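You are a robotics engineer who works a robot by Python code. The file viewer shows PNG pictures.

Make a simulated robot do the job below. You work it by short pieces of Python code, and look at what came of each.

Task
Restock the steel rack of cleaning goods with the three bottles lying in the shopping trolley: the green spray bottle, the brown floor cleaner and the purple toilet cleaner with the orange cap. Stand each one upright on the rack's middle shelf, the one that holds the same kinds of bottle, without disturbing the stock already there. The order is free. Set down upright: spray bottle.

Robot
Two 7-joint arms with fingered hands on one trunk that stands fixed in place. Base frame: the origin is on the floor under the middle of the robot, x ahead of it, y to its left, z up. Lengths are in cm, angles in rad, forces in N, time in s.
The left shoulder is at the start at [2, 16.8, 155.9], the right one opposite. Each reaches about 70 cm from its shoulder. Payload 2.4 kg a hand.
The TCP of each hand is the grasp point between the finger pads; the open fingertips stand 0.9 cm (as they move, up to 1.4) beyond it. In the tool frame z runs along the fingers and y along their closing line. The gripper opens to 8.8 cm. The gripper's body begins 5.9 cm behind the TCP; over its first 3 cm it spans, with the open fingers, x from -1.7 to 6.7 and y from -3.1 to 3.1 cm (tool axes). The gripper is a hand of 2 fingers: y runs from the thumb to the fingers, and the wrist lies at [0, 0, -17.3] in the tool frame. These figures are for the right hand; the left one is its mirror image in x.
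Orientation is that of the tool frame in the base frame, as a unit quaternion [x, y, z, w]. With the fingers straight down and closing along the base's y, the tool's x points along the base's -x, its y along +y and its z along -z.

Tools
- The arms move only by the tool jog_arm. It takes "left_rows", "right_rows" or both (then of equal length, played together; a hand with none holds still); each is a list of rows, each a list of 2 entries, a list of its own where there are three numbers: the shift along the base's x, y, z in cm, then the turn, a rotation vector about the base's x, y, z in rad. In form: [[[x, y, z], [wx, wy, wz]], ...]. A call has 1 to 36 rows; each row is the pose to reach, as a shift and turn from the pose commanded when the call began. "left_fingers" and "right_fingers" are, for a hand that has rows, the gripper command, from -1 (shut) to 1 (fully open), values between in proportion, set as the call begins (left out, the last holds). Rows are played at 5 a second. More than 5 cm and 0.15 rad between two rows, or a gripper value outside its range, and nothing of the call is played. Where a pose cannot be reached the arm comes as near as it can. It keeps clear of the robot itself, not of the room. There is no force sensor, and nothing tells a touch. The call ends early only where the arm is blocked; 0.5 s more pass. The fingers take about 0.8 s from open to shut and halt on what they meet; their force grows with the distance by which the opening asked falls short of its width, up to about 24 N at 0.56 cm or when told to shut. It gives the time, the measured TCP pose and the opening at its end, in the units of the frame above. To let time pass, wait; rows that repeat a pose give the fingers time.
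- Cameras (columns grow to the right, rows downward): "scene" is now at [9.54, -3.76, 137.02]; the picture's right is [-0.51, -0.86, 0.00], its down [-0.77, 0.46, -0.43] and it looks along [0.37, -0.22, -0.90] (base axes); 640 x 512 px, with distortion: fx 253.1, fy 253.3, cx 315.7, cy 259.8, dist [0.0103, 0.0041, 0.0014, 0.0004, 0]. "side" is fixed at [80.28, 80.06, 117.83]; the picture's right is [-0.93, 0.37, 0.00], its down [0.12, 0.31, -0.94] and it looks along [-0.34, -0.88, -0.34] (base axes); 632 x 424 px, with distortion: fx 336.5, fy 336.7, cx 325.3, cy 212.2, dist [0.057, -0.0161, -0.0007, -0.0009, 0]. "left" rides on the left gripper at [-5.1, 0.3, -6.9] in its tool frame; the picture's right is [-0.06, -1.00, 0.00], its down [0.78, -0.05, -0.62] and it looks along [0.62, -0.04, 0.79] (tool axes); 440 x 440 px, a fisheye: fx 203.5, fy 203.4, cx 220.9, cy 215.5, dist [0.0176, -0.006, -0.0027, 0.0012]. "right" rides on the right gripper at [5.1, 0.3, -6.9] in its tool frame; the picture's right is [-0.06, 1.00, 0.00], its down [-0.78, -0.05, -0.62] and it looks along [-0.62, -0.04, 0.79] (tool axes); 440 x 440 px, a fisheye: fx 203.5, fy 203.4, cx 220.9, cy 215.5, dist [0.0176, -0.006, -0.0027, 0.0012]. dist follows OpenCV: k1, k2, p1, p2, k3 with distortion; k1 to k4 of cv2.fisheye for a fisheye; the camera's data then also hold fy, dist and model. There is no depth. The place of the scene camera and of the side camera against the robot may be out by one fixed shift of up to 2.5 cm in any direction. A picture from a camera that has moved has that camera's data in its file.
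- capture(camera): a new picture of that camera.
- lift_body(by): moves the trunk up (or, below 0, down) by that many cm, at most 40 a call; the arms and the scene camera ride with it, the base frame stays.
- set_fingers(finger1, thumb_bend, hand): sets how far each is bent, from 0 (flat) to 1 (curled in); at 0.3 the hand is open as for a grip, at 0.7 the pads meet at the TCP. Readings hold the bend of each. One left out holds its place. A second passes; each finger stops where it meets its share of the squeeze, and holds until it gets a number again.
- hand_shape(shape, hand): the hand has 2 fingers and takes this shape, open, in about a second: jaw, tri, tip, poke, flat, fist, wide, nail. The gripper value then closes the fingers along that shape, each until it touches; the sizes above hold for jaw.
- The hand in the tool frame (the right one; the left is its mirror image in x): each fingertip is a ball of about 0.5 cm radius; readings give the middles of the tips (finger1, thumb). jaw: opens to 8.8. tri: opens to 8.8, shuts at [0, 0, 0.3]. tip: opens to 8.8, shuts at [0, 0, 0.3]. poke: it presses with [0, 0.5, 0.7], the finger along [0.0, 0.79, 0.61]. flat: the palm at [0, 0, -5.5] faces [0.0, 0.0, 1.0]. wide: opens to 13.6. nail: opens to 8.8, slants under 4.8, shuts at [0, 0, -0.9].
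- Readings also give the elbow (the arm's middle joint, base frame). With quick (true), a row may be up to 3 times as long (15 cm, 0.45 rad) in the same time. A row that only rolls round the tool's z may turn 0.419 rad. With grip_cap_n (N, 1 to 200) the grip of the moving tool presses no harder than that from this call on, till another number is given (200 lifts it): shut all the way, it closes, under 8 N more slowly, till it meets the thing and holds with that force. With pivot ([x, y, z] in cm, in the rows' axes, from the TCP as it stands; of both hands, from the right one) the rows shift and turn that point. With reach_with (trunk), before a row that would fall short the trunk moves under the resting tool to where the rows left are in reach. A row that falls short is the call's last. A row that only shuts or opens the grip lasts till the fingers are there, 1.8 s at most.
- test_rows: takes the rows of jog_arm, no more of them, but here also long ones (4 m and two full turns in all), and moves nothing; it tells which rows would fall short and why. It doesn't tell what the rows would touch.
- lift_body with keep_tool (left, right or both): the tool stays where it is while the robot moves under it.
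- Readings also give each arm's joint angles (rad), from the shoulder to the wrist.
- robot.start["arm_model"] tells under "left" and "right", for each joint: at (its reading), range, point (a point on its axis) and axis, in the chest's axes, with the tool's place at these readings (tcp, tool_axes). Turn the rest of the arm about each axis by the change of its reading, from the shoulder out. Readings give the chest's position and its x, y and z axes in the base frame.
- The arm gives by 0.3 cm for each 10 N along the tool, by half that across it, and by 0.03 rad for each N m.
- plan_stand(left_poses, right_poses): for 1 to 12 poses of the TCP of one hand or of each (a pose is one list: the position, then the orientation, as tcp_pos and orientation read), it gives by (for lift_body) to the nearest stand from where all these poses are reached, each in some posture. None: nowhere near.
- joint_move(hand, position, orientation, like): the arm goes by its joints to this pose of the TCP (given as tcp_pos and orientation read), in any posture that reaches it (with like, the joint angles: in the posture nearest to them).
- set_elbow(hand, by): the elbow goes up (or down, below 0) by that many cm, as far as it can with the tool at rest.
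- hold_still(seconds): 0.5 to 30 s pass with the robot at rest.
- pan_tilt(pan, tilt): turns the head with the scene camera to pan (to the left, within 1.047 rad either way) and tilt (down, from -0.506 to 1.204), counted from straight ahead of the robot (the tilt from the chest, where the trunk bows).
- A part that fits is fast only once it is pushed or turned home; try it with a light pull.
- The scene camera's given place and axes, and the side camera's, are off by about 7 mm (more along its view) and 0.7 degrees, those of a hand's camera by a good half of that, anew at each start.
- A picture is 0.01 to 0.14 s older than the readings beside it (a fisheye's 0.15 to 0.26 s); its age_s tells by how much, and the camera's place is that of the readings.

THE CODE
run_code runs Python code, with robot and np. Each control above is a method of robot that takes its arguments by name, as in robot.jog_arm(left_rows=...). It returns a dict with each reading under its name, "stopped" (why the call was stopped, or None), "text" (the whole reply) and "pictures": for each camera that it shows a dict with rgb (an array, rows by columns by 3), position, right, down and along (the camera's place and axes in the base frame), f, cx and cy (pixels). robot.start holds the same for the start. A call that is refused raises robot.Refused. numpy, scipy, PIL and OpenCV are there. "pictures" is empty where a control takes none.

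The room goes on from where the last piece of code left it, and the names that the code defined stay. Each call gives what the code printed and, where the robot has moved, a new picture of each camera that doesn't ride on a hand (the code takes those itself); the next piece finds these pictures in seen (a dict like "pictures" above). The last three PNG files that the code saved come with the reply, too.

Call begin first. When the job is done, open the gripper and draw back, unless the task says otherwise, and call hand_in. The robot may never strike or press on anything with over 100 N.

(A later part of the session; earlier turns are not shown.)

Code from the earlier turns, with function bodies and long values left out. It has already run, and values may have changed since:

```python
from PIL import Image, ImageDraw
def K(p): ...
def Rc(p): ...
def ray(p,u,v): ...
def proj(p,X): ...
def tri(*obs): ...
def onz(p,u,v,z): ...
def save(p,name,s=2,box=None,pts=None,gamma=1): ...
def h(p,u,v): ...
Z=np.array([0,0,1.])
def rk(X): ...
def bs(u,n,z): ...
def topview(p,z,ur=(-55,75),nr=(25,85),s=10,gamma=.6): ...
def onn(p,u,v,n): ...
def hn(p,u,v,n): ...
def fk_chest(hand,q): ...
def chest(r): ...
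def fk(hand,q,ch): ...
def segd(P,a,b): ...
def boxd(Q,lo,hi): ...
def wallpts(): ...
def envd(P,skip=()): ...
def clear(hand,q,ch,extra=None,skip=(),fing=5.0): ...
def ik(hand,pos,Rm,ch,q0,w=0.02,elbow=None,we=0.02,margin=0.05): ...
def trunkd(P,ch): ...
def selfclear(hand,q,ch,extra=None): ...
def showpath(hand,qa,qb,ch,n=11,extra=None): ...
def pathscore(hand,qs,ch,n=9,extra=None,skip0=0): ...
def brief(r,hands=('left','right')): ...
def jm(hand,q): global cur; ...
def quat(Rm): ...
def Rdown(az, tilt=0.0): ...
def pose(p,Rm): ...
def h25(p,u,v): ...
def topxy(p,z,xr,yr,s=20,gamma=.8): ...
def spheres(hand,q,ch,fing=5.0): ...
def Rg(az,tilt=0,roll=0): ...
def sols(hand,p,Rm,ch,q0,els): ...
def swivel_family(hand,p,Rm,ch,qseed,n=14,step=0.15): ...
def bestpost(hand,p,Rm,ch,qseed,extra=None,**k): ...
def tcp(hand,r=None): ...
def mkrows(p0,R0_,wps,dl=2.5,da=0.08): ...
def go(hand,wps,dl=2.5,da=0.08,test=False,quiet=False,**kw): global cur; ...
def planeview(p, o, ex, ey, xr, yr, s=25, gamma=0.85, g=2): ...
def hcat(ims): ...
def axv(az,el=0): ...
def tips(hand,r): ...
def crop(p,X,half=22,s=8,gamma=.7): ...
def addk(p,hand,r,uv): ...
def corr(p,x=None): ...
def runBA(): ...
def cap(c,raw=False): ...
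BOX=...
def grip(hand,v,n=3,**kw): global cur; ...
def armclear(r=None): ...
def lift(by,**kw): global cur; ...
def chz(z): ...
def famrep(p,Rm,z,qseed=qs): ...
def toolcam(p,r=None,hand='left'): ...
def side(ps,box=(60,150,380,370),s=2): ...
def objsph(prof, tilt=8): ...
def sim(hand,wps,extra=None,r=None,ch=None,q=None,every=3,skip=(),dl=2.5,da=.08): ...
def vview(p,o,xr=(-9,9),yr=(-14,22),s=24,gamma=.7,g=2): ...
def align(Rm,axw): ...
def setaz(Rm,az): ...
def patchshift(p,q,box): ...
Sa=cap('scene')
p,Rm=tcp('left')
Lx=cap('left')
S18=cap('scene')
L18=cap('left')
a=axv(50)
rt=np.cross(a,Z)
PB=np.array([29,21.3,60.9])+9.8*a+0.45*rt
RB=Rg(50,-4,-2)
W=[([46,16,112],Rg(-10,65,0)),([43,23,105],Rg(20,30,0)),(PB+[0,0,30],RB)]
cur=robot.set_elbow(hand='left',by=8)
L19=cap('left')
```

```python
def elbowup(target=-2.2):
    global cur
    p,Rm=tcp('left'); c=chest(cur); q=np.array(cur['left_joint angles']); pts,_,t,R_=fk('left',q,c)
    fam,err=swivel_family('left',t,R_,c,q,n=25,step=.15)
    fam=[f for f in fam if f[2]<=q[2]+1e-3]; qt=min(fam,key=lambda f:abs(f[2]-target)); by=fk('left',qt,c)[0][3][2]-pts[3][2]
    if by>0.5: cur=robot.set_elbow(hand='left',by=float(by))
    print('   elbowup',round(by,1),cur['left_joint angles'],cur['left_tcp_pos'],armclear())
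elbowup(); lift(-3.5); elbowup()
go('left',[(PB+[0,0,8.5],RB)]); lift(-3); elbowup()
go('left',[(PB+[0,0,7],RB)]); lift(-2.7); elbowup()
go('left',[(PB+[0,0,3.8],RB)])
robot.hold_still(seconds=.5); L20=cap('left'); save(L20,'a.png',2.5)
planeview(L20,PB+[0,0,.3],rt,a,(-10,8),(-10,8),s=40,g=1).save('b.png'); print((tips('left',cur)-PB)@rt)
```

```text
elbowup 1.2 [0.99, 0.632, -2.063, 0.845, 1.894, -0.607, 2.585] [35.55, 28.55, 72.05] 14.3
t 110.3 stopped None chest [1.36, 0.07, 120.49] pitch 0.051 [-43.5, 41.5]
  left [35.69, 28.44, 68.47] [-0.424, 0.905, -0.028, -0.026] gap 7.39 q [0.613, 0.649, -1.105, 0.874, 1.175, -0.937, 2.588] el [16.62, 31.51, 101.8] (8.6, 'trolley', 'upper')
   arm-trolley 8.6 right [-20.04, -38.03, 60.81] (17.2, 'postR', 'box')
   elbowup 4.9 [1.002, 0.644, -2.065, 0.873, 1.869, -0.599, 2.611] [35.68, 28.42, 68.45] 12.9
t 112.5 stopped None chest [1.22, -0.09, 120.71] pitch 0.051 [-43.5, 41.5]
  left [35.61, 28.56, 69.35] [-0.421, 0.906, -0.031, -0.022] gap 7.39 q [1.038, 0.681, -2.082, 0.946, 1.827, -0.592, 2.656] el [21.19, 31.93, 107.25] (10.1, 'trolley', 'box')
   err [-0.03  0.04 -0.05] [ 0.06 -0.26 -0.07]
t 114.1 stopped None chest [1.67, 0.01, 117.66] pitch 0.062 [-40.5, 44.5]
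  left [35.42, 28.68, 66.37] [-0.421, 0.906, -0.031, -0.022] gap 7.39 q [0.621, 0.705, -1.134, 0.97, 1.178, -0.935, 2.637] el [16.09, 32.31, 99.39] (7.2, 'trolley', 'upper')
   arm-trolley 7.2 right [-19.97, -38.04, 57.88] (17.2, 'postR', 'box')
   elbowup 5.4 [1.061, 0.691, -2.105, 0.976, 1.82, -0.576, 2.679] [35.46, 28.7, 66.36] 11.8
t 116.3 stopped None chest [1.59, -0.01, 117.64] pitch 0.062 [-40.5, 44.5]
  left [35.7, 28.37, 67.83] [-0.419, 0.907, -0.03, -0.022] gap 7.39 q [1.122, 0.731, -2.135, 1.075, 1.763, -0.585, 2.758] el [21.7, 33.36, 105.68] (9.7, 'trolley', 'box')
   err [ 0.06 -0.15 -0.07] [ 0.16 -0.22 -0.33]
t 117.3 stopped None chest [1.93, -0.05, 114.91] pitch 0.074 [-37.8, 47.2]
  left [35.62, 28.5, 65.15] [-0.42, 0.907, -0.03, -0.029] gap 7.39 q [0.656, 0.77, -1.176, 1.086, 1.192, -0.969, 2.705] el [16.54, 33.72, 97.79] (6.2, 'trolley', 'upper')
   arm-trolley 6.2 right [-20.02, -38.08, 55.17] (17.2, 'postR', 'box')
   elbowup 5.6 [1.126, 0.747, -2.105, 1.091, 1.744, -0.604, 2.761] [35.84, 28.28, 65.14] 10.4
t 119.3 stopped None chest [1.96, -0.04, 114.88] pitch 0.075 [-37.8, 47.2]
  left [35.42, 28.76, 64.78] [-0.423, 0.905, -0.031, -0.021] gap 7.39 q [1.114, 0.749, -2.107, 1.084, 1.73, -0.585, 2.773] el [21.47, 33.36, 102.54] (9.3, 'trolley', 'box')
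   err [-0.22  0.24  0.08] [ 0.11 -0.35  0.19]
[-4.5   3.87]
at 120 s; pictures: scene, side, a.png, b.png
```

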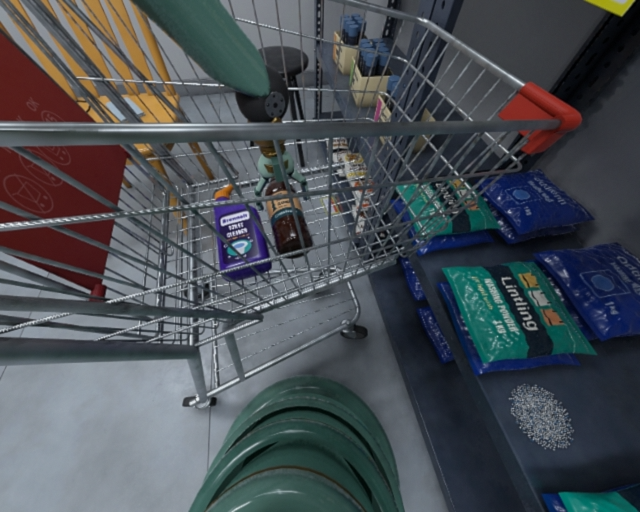

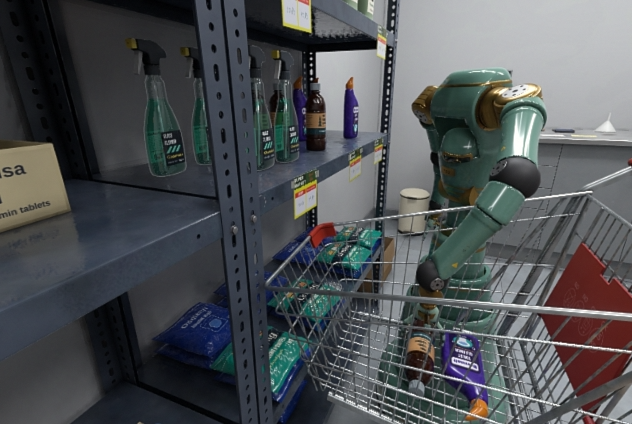

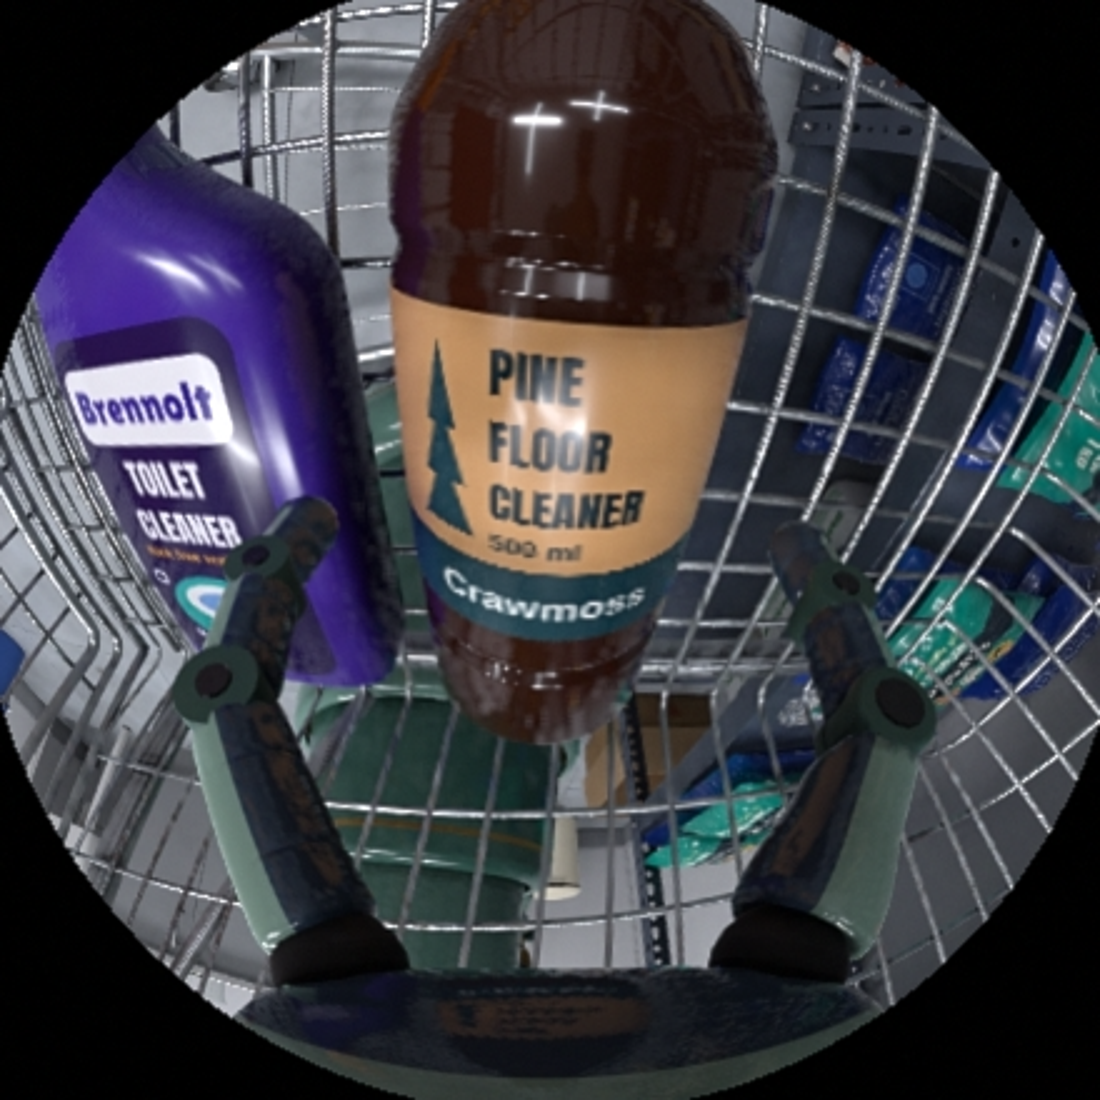

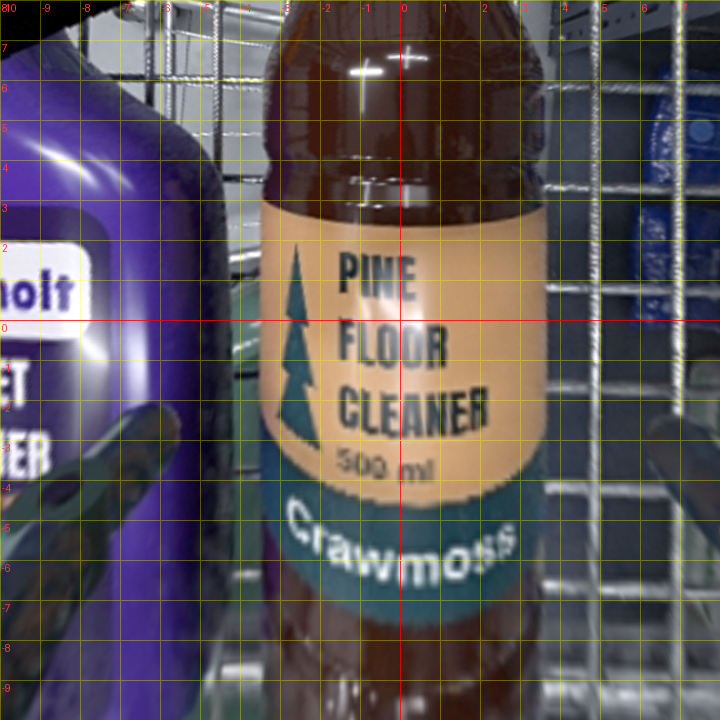

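```python
PB2=PB+0.25*rt-0.3*a; PB2[2]=61.1
go('left',[(PB2+[0,0,2.6],RB)],dl=.7); print((tips('left',cur)-PB)@rt)
go('left',[(PB2,RB)],dl=.6); print((tips('left',cur)-PB)@rt,armclear(),cur['left_fingertips'])
robot.hold_still(seconds=.5); L21=cap('left'); save(L21,'a.png',2)
```

```text
t 120.6 stopped None chest [1.96, -0.05, 114.88] pitch 0.075 [-37.8, 47.2]
  left [35.67, 28.12, 63.56] [-0.423, 0.905, -0.03, -0.022] gap 7.39 q [1.07, 0.7, -2.082, 1.009, 1.754, -0.583, 2.742] el [21.89, 32.0, 101.41] (8.7, 'trolley', 'box')
   err [ 0.03 -0.01 -0.14] [ 0.17 -0.2   0.18]
[-3.9   4.48]
t 122.0 stopped None chest [1.96, -0.06, 114.88] pitch 0.075 [-37.8, 47.2]
  left [35.59, 28.06, 61.14] [-0.419, 0.907, -0.031, -0.027] gap 7.39 q [0.958, 0.613, -1.991, 0.805, 1.85, -0.604, 2.567] el [21.51, 30.47, 98.97] (7.5, 'trolley', 'upper')
   err [-0.05 -0.07  0.04] [-0.18  0.25 -0.35]
[-3.92  4.45] 7.5 [[0.0, 4.19, 0.42], [-0.03, -4.19, 0.39]]
at 123 s; pictures: scene, side, a.png
```

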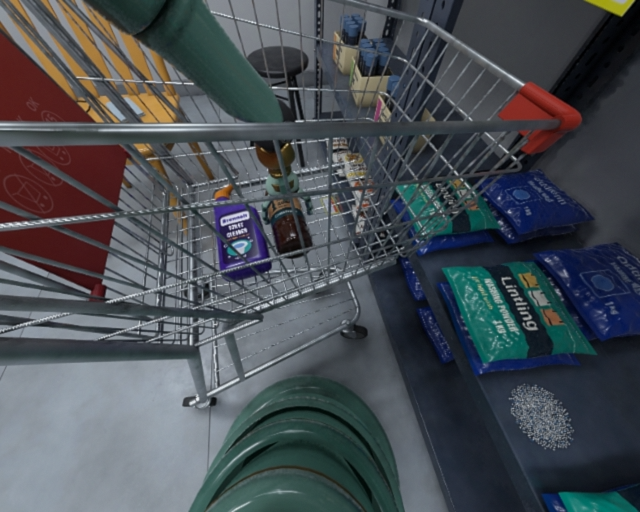

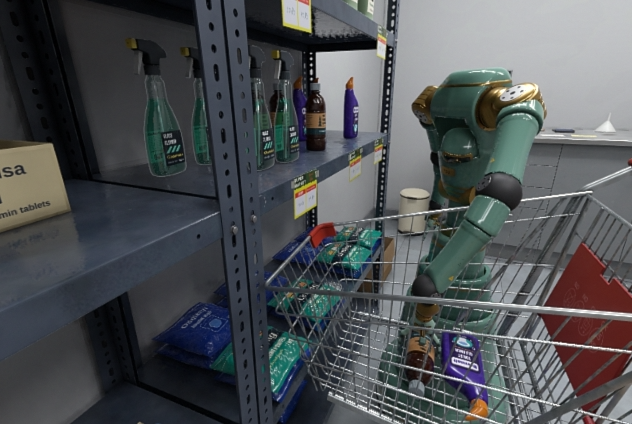

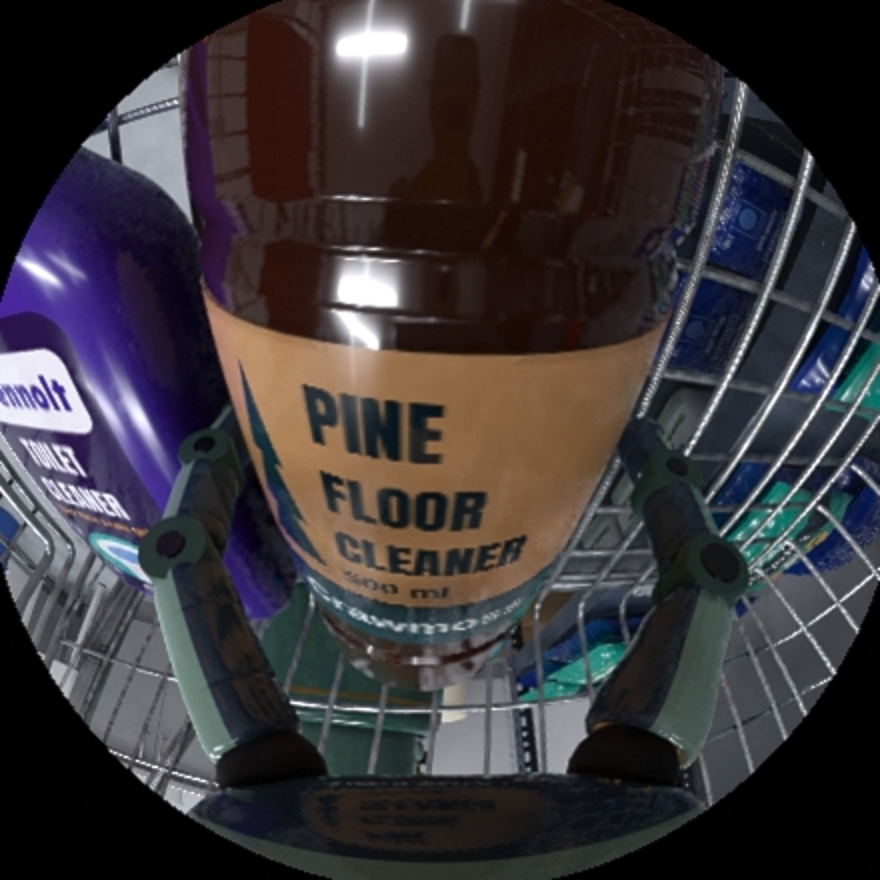

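```python
grip('left',-1,n=2); robot.hold_still(seconds=.5); L22=cap('left'); r22=cur
p,Rm=tcp('left'); go('left',[(p+[0,0,3.5]+.3*rt,Rm)],dl=.7); print(cur['left_fingertips'],armclear())
cur=robot.hold_still(seconds=1); print(cur['left_finger_gap']); L23=cap('left'); side([L22,L23],box=(60,60,380,380)).save('a.png'); print(patchshift(L22,L23,(160,190,260,290)))
```

```text
grip -1 5.78 [[-0.04, 3.64, 0.29], [0.0, -3.15, 0.3]] [0.42, 0.47] None
t 128.0 stopped None chest [1.93, -0.1, 115.08] pitch 0.074 [-37.8, 47.2]
  left [35.86, 27.76, 64.65] [-0.419, 0.907, -0.032, -0.028] gap 5.25 q [1.105, 0.712, -2.101, 1.049, 1.758, -0.6, 2.751] el [21.91, 32.8, 102.46] (8.7, 'trolley', 'box')
   err [ 0.   -0.12 -0.03] [-0.2   0.16 -0.11]
[[0.09, 3.36, 0.39], [-0.01, -2.8, 0.17]] 10.1
5.27
(13.75, 14.0, 0.1)
at 129 s; pictures: scene, side, a.png
```

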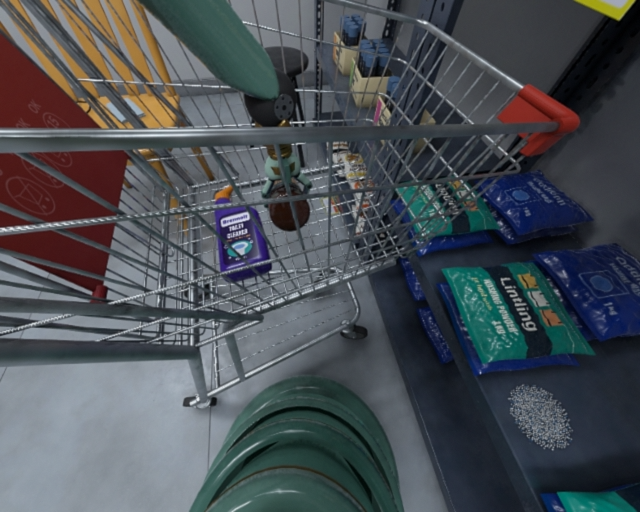

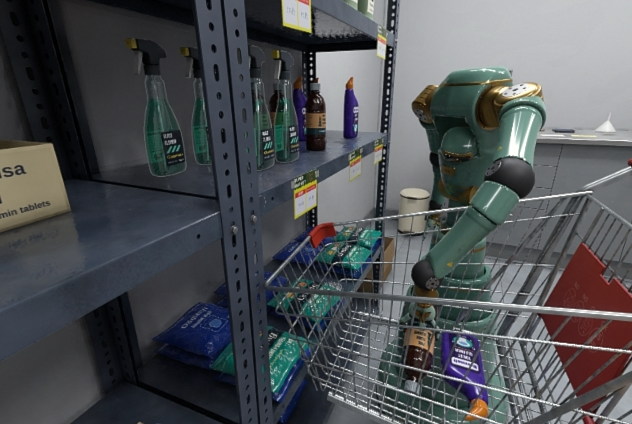

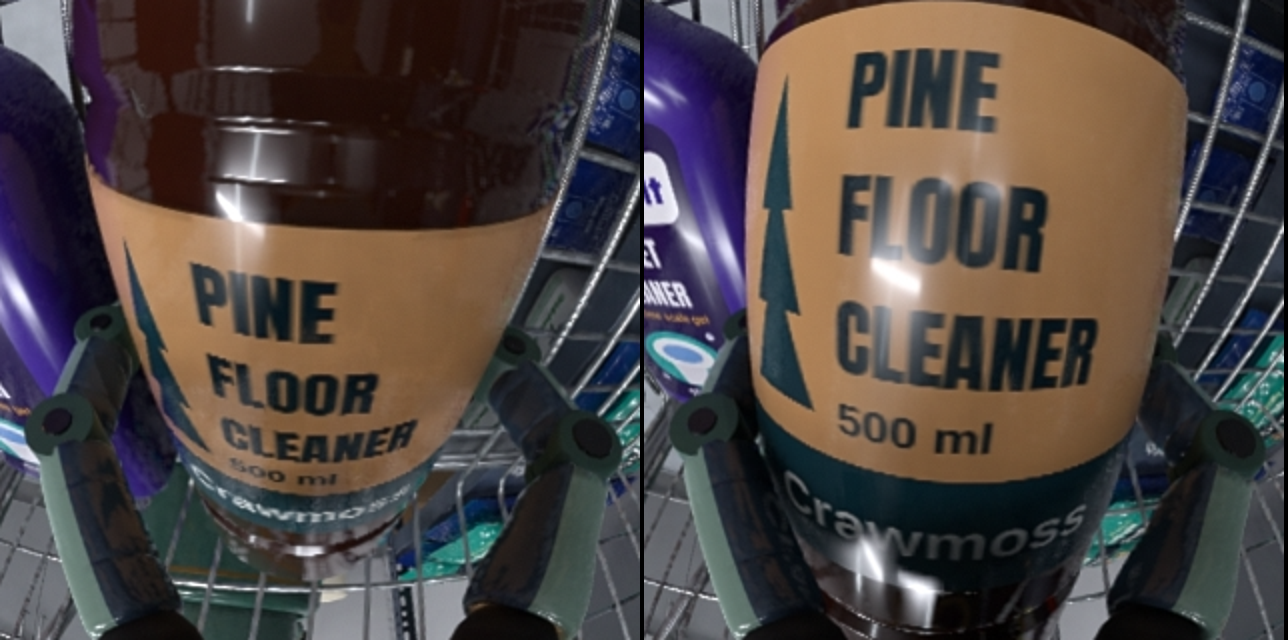

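```python
p,Rm=tcp('left'); Pd=PB2+1.2*rt; Pd[2]=60.5
go('left',[(np.r_[Pd[:2],p[2]],RB),(Pd,RB)],dl=.6); print(cur['left_fingertips'],armclear())
robot.hold_still(seconds=.5); La=cap('left')
grip('left',0.45); grip('left',0.75); robot.hold_still(seconds=1); Lb=cap('left')
side([La,Lb],box=(60,60,380,380)).save('a.png')
```

```text
t 131.3 stopped None chest [1.88, -0.13, 115.08] pitch 0.073 [-37.8, 47.2]
  left [36.64, 27.35, 60.71] [-0.424, 0.905, -0.027, -0.021] gap 5.22 q [0.923, 0.532, -1.957, 0.665, 1.887, -0.628, 2.513] el [21.61, 28.21, 97.96] (6.4, 'trolley', 'upper')
   err [ 0.08 -0.01  0.21] [ 0.53 -0.16  0.28]
[[0.09, 3.36, 0.39], [-0.01, -2.8, 0.17]] 6.4
grip 0.45 6.77 [[0.07, 3.98, 0.41], [-0.02, -3.29, 0.28]] [0.38, 0.42] None
grip 0.75 8.2 [[-0.09, 4.9, 0.28], [-0.04, -4.41, 0.28]] [0.3, 0.35] None
at 135 s; pictures: scene, side, a.png
```

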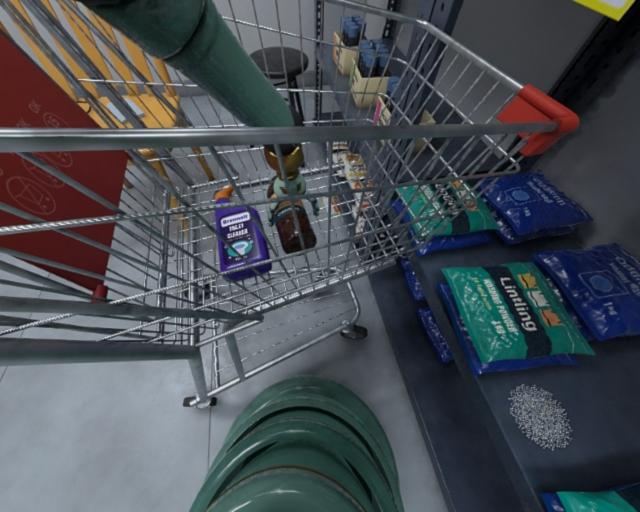

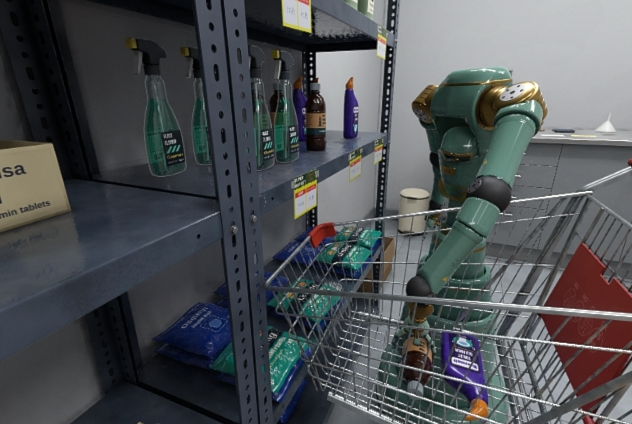

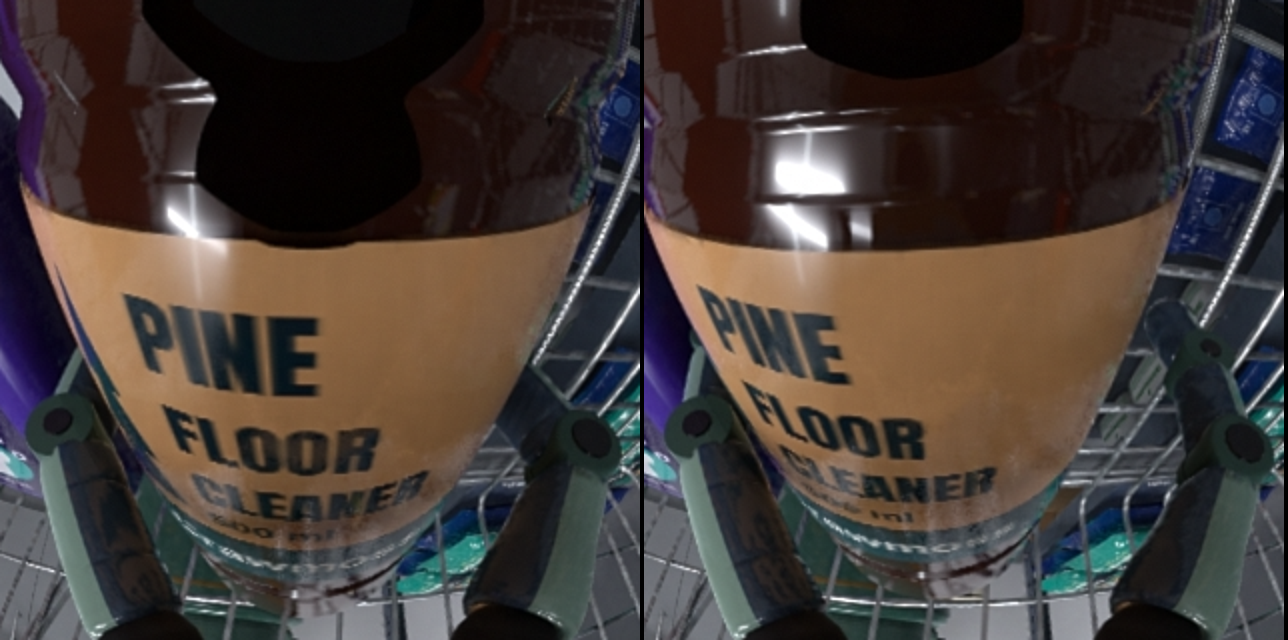

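```python
p,Rm=tcp('left'); Pn=p+2.4*a-0.25*rt; Pn[2]=61.3
go('left',[(Pn,RB)],dl=.6); print(armclear(),(tips('left',cur)-PB)@rt,(tcp('left')[0]-PB)@a)
robot.hold_still(seconds=1); Lc=cap('left'); save(Lc,'a.png',2)
planeview(Lc,PB+[0,0,.7],rt,a,(-10,8),(-10,10),s=35,g=1).save('b.png')
```

```text
t 136.9 stopped None chest [1.96, -0.01, 114.92] pitch 0.074 [-37.8, 47.2]
  left [37.94, 29.45, 61.27] [-0.423, 0.905, -0.027, -0.022] gap 8.19 q [0.901, 0.49, -1.871, 0.475, 1.979, -0.716, 2.314] el [21.86, 27.31, 97.21] (5.7, 'trolley', 'upper')
   err [-0.04  0.08 -0.03] [ 0.48 -0.06  0.17]
5.7 [-3.68  5.58] 2.1897834420173337
at 138 s; pictures: scene, side, a.png, b.png
```

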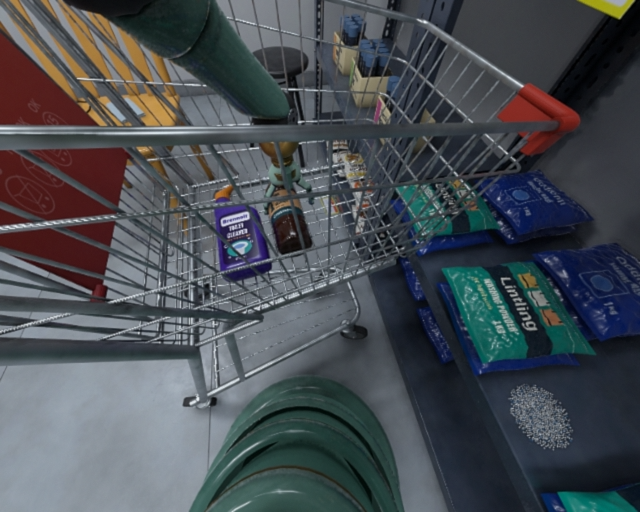

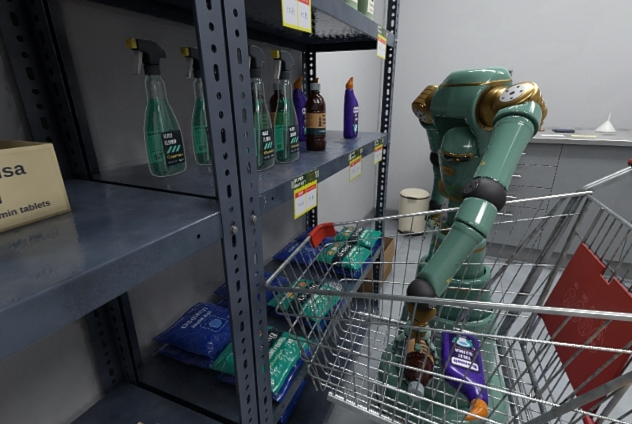

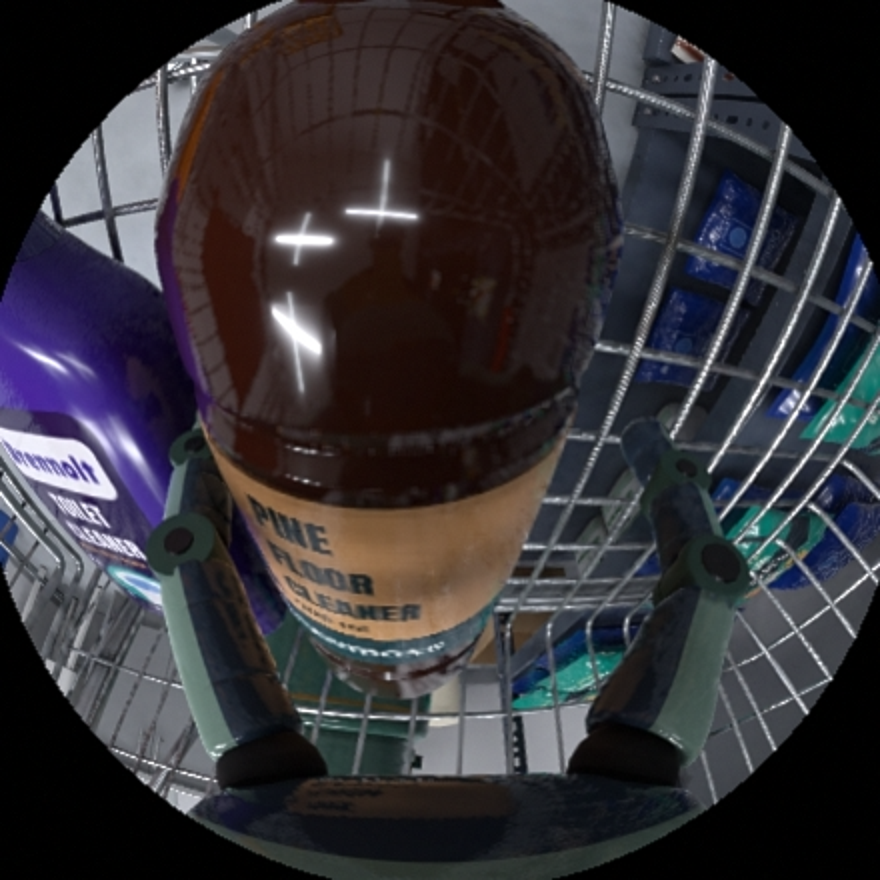

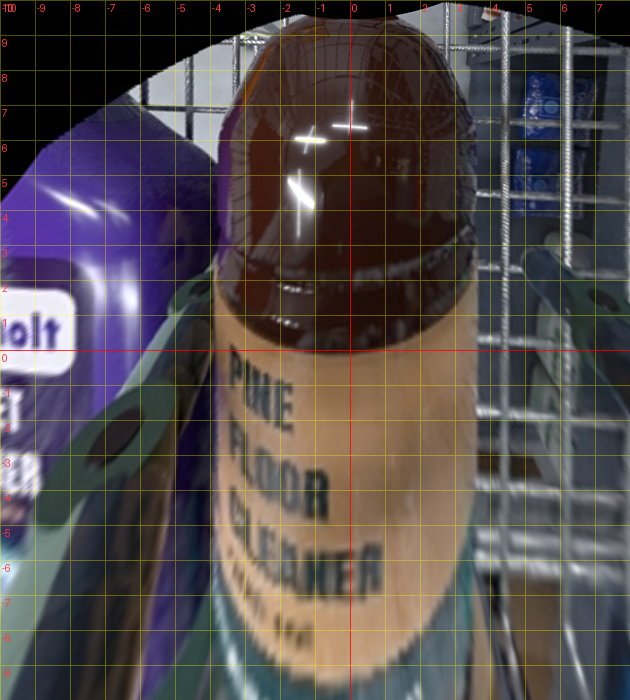

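```python
grip('left',-1,n=2); robot.hold_still(seconds=.5); L22=cap('left'); r22=cur
p,Rm=tcp('left'); go('left',[(p+[0,0,4],Rm)],dl=.7); print(cur['left_fingertips'],armclear())
cur=robot.hold_still(seconds=1); print(cur['left_finger_gap']); L23=cap('left'); side([L22,L23],box=(60,60,380,380)).save('a.png')
D23=cap('side'); S23=cap('scene')
hcat([Image.fromarray(D23['rgb']).crop((370,260,480,410)).resize((550,750),Image.BICUBIC),Image.fromarray(S23['rgb']).crop((230,120,340,270)).resize((550,750),Image.BICUBIC)]).save('b.png')
```

```text
grip -1 6.29 [[0.0, 4.07, 0.6], [-0.02, -2.53, 0.43]] [0.37, 0.54] None
t 142.0 stopped None chest [2.03, 0.01, 115.0] pitch 0.074 [-37.8, 47.2]
  left [37.96, 29.41, 65.38] [-0.423, 0.905, -0.031, -0.027] gap 6.43 q [1.072, 0.696, -1.986, 0.913, 1.815, -0.689, 2.606] el [21.9, 32.07, 101.8] (8.7, 'trolley', 'cam')
   err [ 0.17 -0.27  0.08] [-0.87 -0.03 -0.09]
[[0.07, 3.76, 0.59], [0.02, -2.87, 0.41]] 9.7
6.43
at 143 s; pictures: scene, side, a.png, b.png
```

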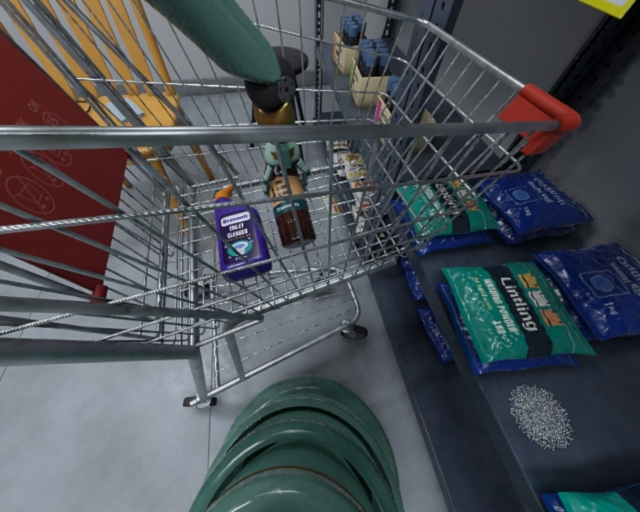

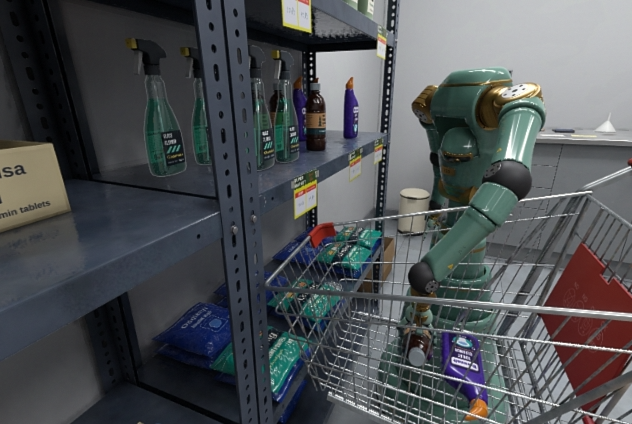

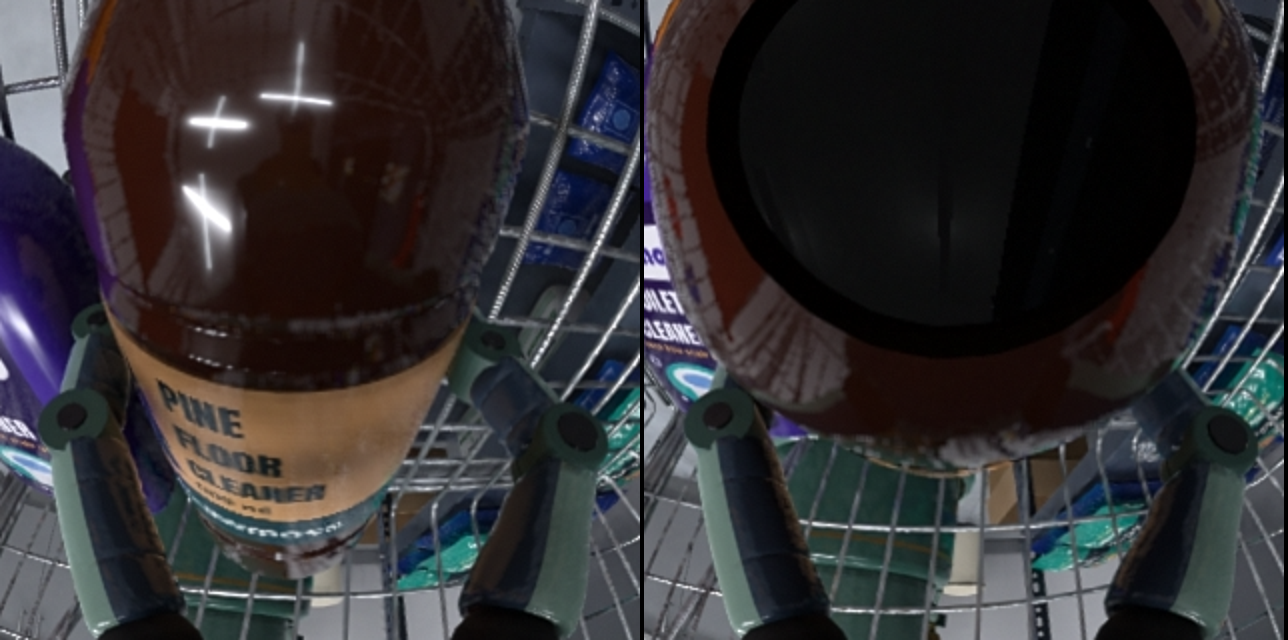

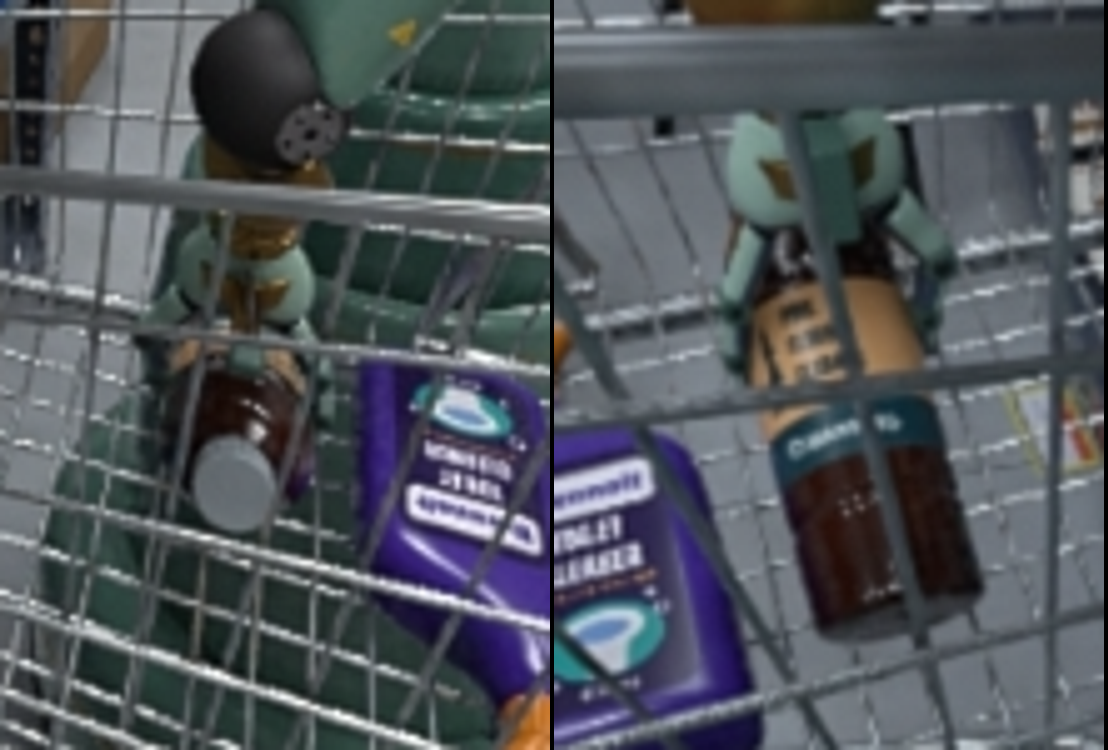

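```python
p,Rm=tcp('left'); go('left',[(p+[0,0,3.5],Rg(46,-2,-2))],dl=.7); print(cur['left_fingertips'],armclear())
cur=robot.hold_still(seconds=1.5); print(cur['left_finger_gap'],cur['left_fingertips']); L24=cap('left'); side([L23,L24],box=(60,60,380,380)).save('a.png')
D24=cap('side'); S24=cap('scene')
hcat([Image.fromarray(D24['rgb']).crop((370,250,480,400)).resize((550,750),Image.BICUBIC),Image.fromarray(S24['rgb']).crop((230,110,340,260)).resize((550,750),Image.BICUBIC)]).save('b.png')
```

```text
t 144.3 stopped None chest [2.01, 0.13, 115.03] pitch 0.074 [-37.8, 47.2]
  left [38.08, 29.46, 68.9] [-0.388, 0.921, -0.022, -0.006] gap 6.43 q [1.234, 0.799, -2.112, 1.173, 1.667, -0.667, 2.761] el [22.11, 34.54, 105.6] (9.5, 'trolley', 'cam')
   err [0.11 0.04 0.02] [ 0.24 -0.31 -0.27]
[[0.07, 3.76, 0.59], [0.02, -2.87, 0.41]] 11.9
6.43 [[0.07, 3.76, 0.59], [0.02, -2.87, 0.41]]
at 146 s; pictures: scene, side, a.png, b.png
```

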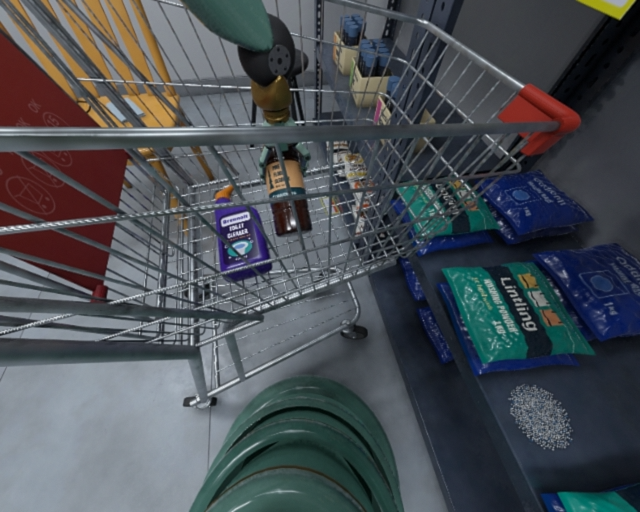

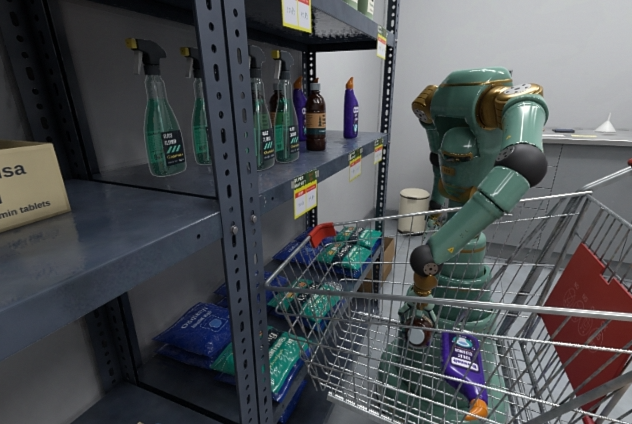

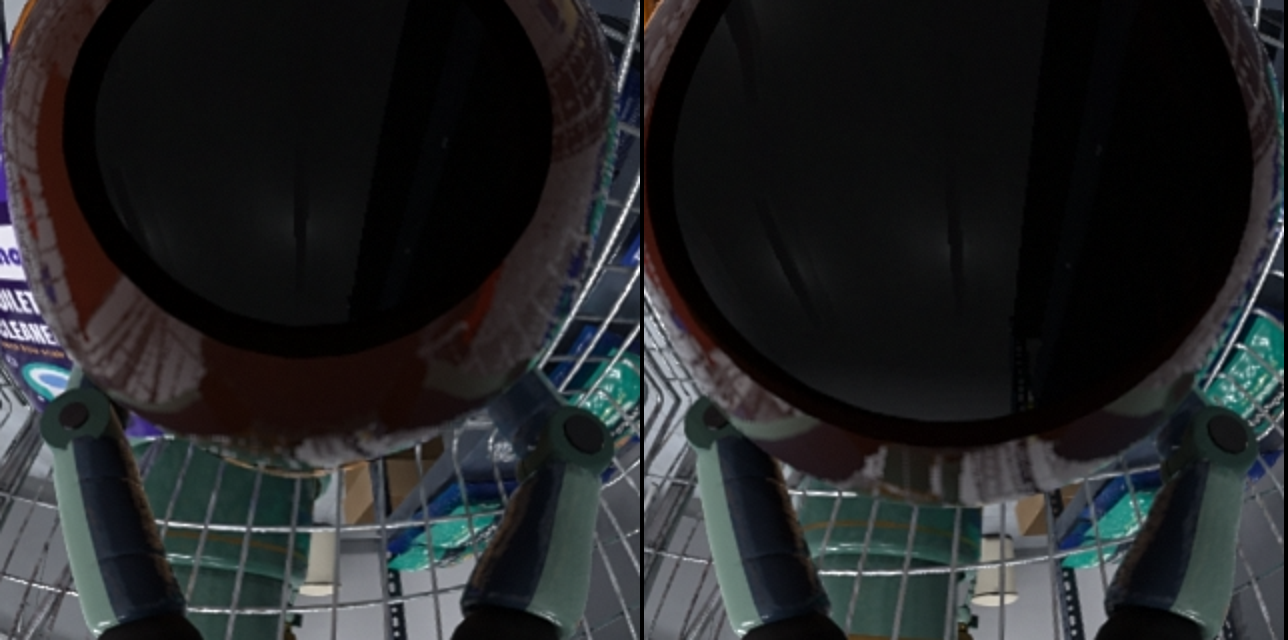

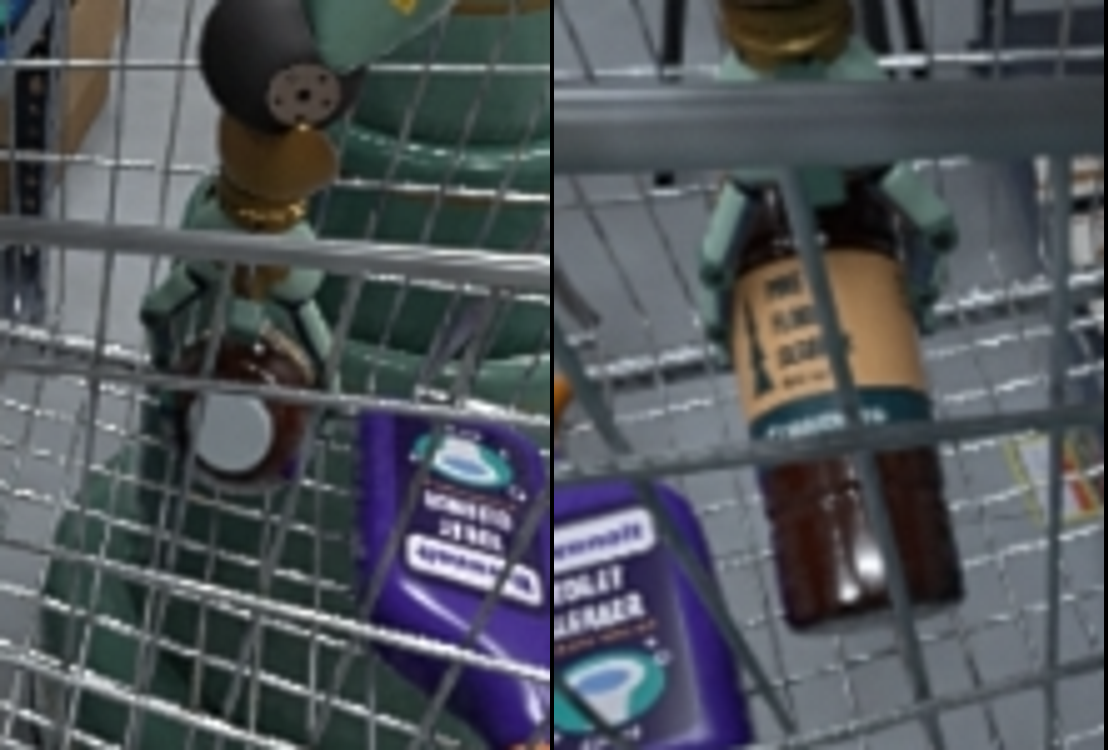

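```python
lift(22); print(cur['left_fingertips'])
BRN=objsph([(-8.6,.3,3.2),(-5,.3,3.3),(-1,.3,3.3),(3.5,.3,3.3),(8.2,.3,1.7)],tilt=33)
W=[([42,24,101],Rg(35,15,0)),([45,18,110],Rg(5,42,0)),([45,10,114],Rg(-25,57,0))]
sim('left',W,BRN); go('left',W,dl=2,da=.065)
robot.pan_tilt(pan=-0.1,tilt=0.3)
cur=robot.hold_still(seconds=.5); print(cur['left_fingertips'])
L25=cap('left'); S25=cap('scene'); D25=cap('side'); side([L24,L25],box=(60,60,380,380)).save('a.png')
p,Rm=tcp('left'); hcat([vview(S25,p,yr=(-16,14),s=28),vview(D25,p,yr=(-16,14),s=28)]).save('c.png')
```

```text
t 148.9 stopped None chest [0.41, 0.07, 136.96] pitch 0.012 [-59.8, 25.2]
  left [38.05, 29.48, 90.73] [-0.388, 0.921, -0.022, -0.006] gap 6.43 q [0.684, 0.757, -1.134, 1.056, 1.168, -1.059, 2.616] el [16.43, 33.5, 121.0] (14.4, 'trolley', 'cam')
   arm-trolley 22.2 right [-19.98, -38.02, 77.09] (17.1, 'upper', 'upper')
[[0.07, 3.76, 0.59], [0.02, -2.87, 0.41]]
0 [38.51 28.26 92.93] q [ 0.71  0.79 -1.15  1.19  1.08 -1.09  2.71] el [ 16.18  34.12 121.78] (10.1, 'trolley', 'obj') 14.4 
3 [41.13 25.06 98.98] q [ 0.81  0.82 -1.18  1.46  0.88 -1.24  2.88] el [ 17.22  34.64 123.49] (11.2, 'trolley', 'obj') 14.9 
6 [ 42.67  22.67 103.  ] q [ 0.86  0.83 -1.21  1.64  0.74 -1.29  2.91] el [ 17.61  35.   124.46] (12.7, 'trolley', 'obj') 15.2 
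9 [ 43.67  20.67 106.  ] q [ 0.88  0.86 -1.23  1.78  0.6  -1.25  2.87] el [ 17.46  35.56 125.11] (14.3, 'trolley', 'obj') 15.5 
12 [ 44.67  18.67 109.  ] q [ 0.9   0.88 -1.25  1.88  0.47 -1.2   2.82] el [ 17.41  35.95 125.69] (15.3, 'tagM', 'f') 15.7 
15 [ 45.  16. 111.] q [ 0.91  0.9  -1.26  1.95  0.4  -1.09  2.74] el [ 17.2   36.29 125.99] (13.9, 'tagM', 'obj') 15.9 
18 [ 45.   13.  112.5] q [ 0.92  0.91 -1.28  1.99  0.36 -0.93  2.66] el [ 17.1   36.46 126.17] (11.6, 'tagM', 'obj') 16.0 
21 [ 45.  10. 114.] q [ 0.94  0.91 -1.3   1.99  0.35 -0.76  2.55] el [ 17.34  36.41 126.41] (9.5, 'tagM', 'obj') 16.0 
rows 22 worst (9.5, 'tagM', 'obj')
t 155.5 stopped None chest [0.45, -0.11, 136.95] pitch 0.012 [-59.8, 25.2]
  left [45.05, 9.83, 114.15] [0.188, 0.858, -0.103, 0.466] gap 6.51 q [0.833, 0.89, -1.171, 2.025, 0.36, -0.813, 2.471] el [17.05, 36.22, 124.77] (14.4, 'tagU1', 'cam')
   err [ 0.05 -0.17  0.15] [-0.09  0.01  0.23]
[[0.07, 3.76, 0.59], [0.02, -2.87, 0.41]]
right dir [ 0.36 -0.93  0.  ]
right dir [-0.9   0.45  0.  ]
at 157 s; pictures: scene, side, a.png, c.png
```

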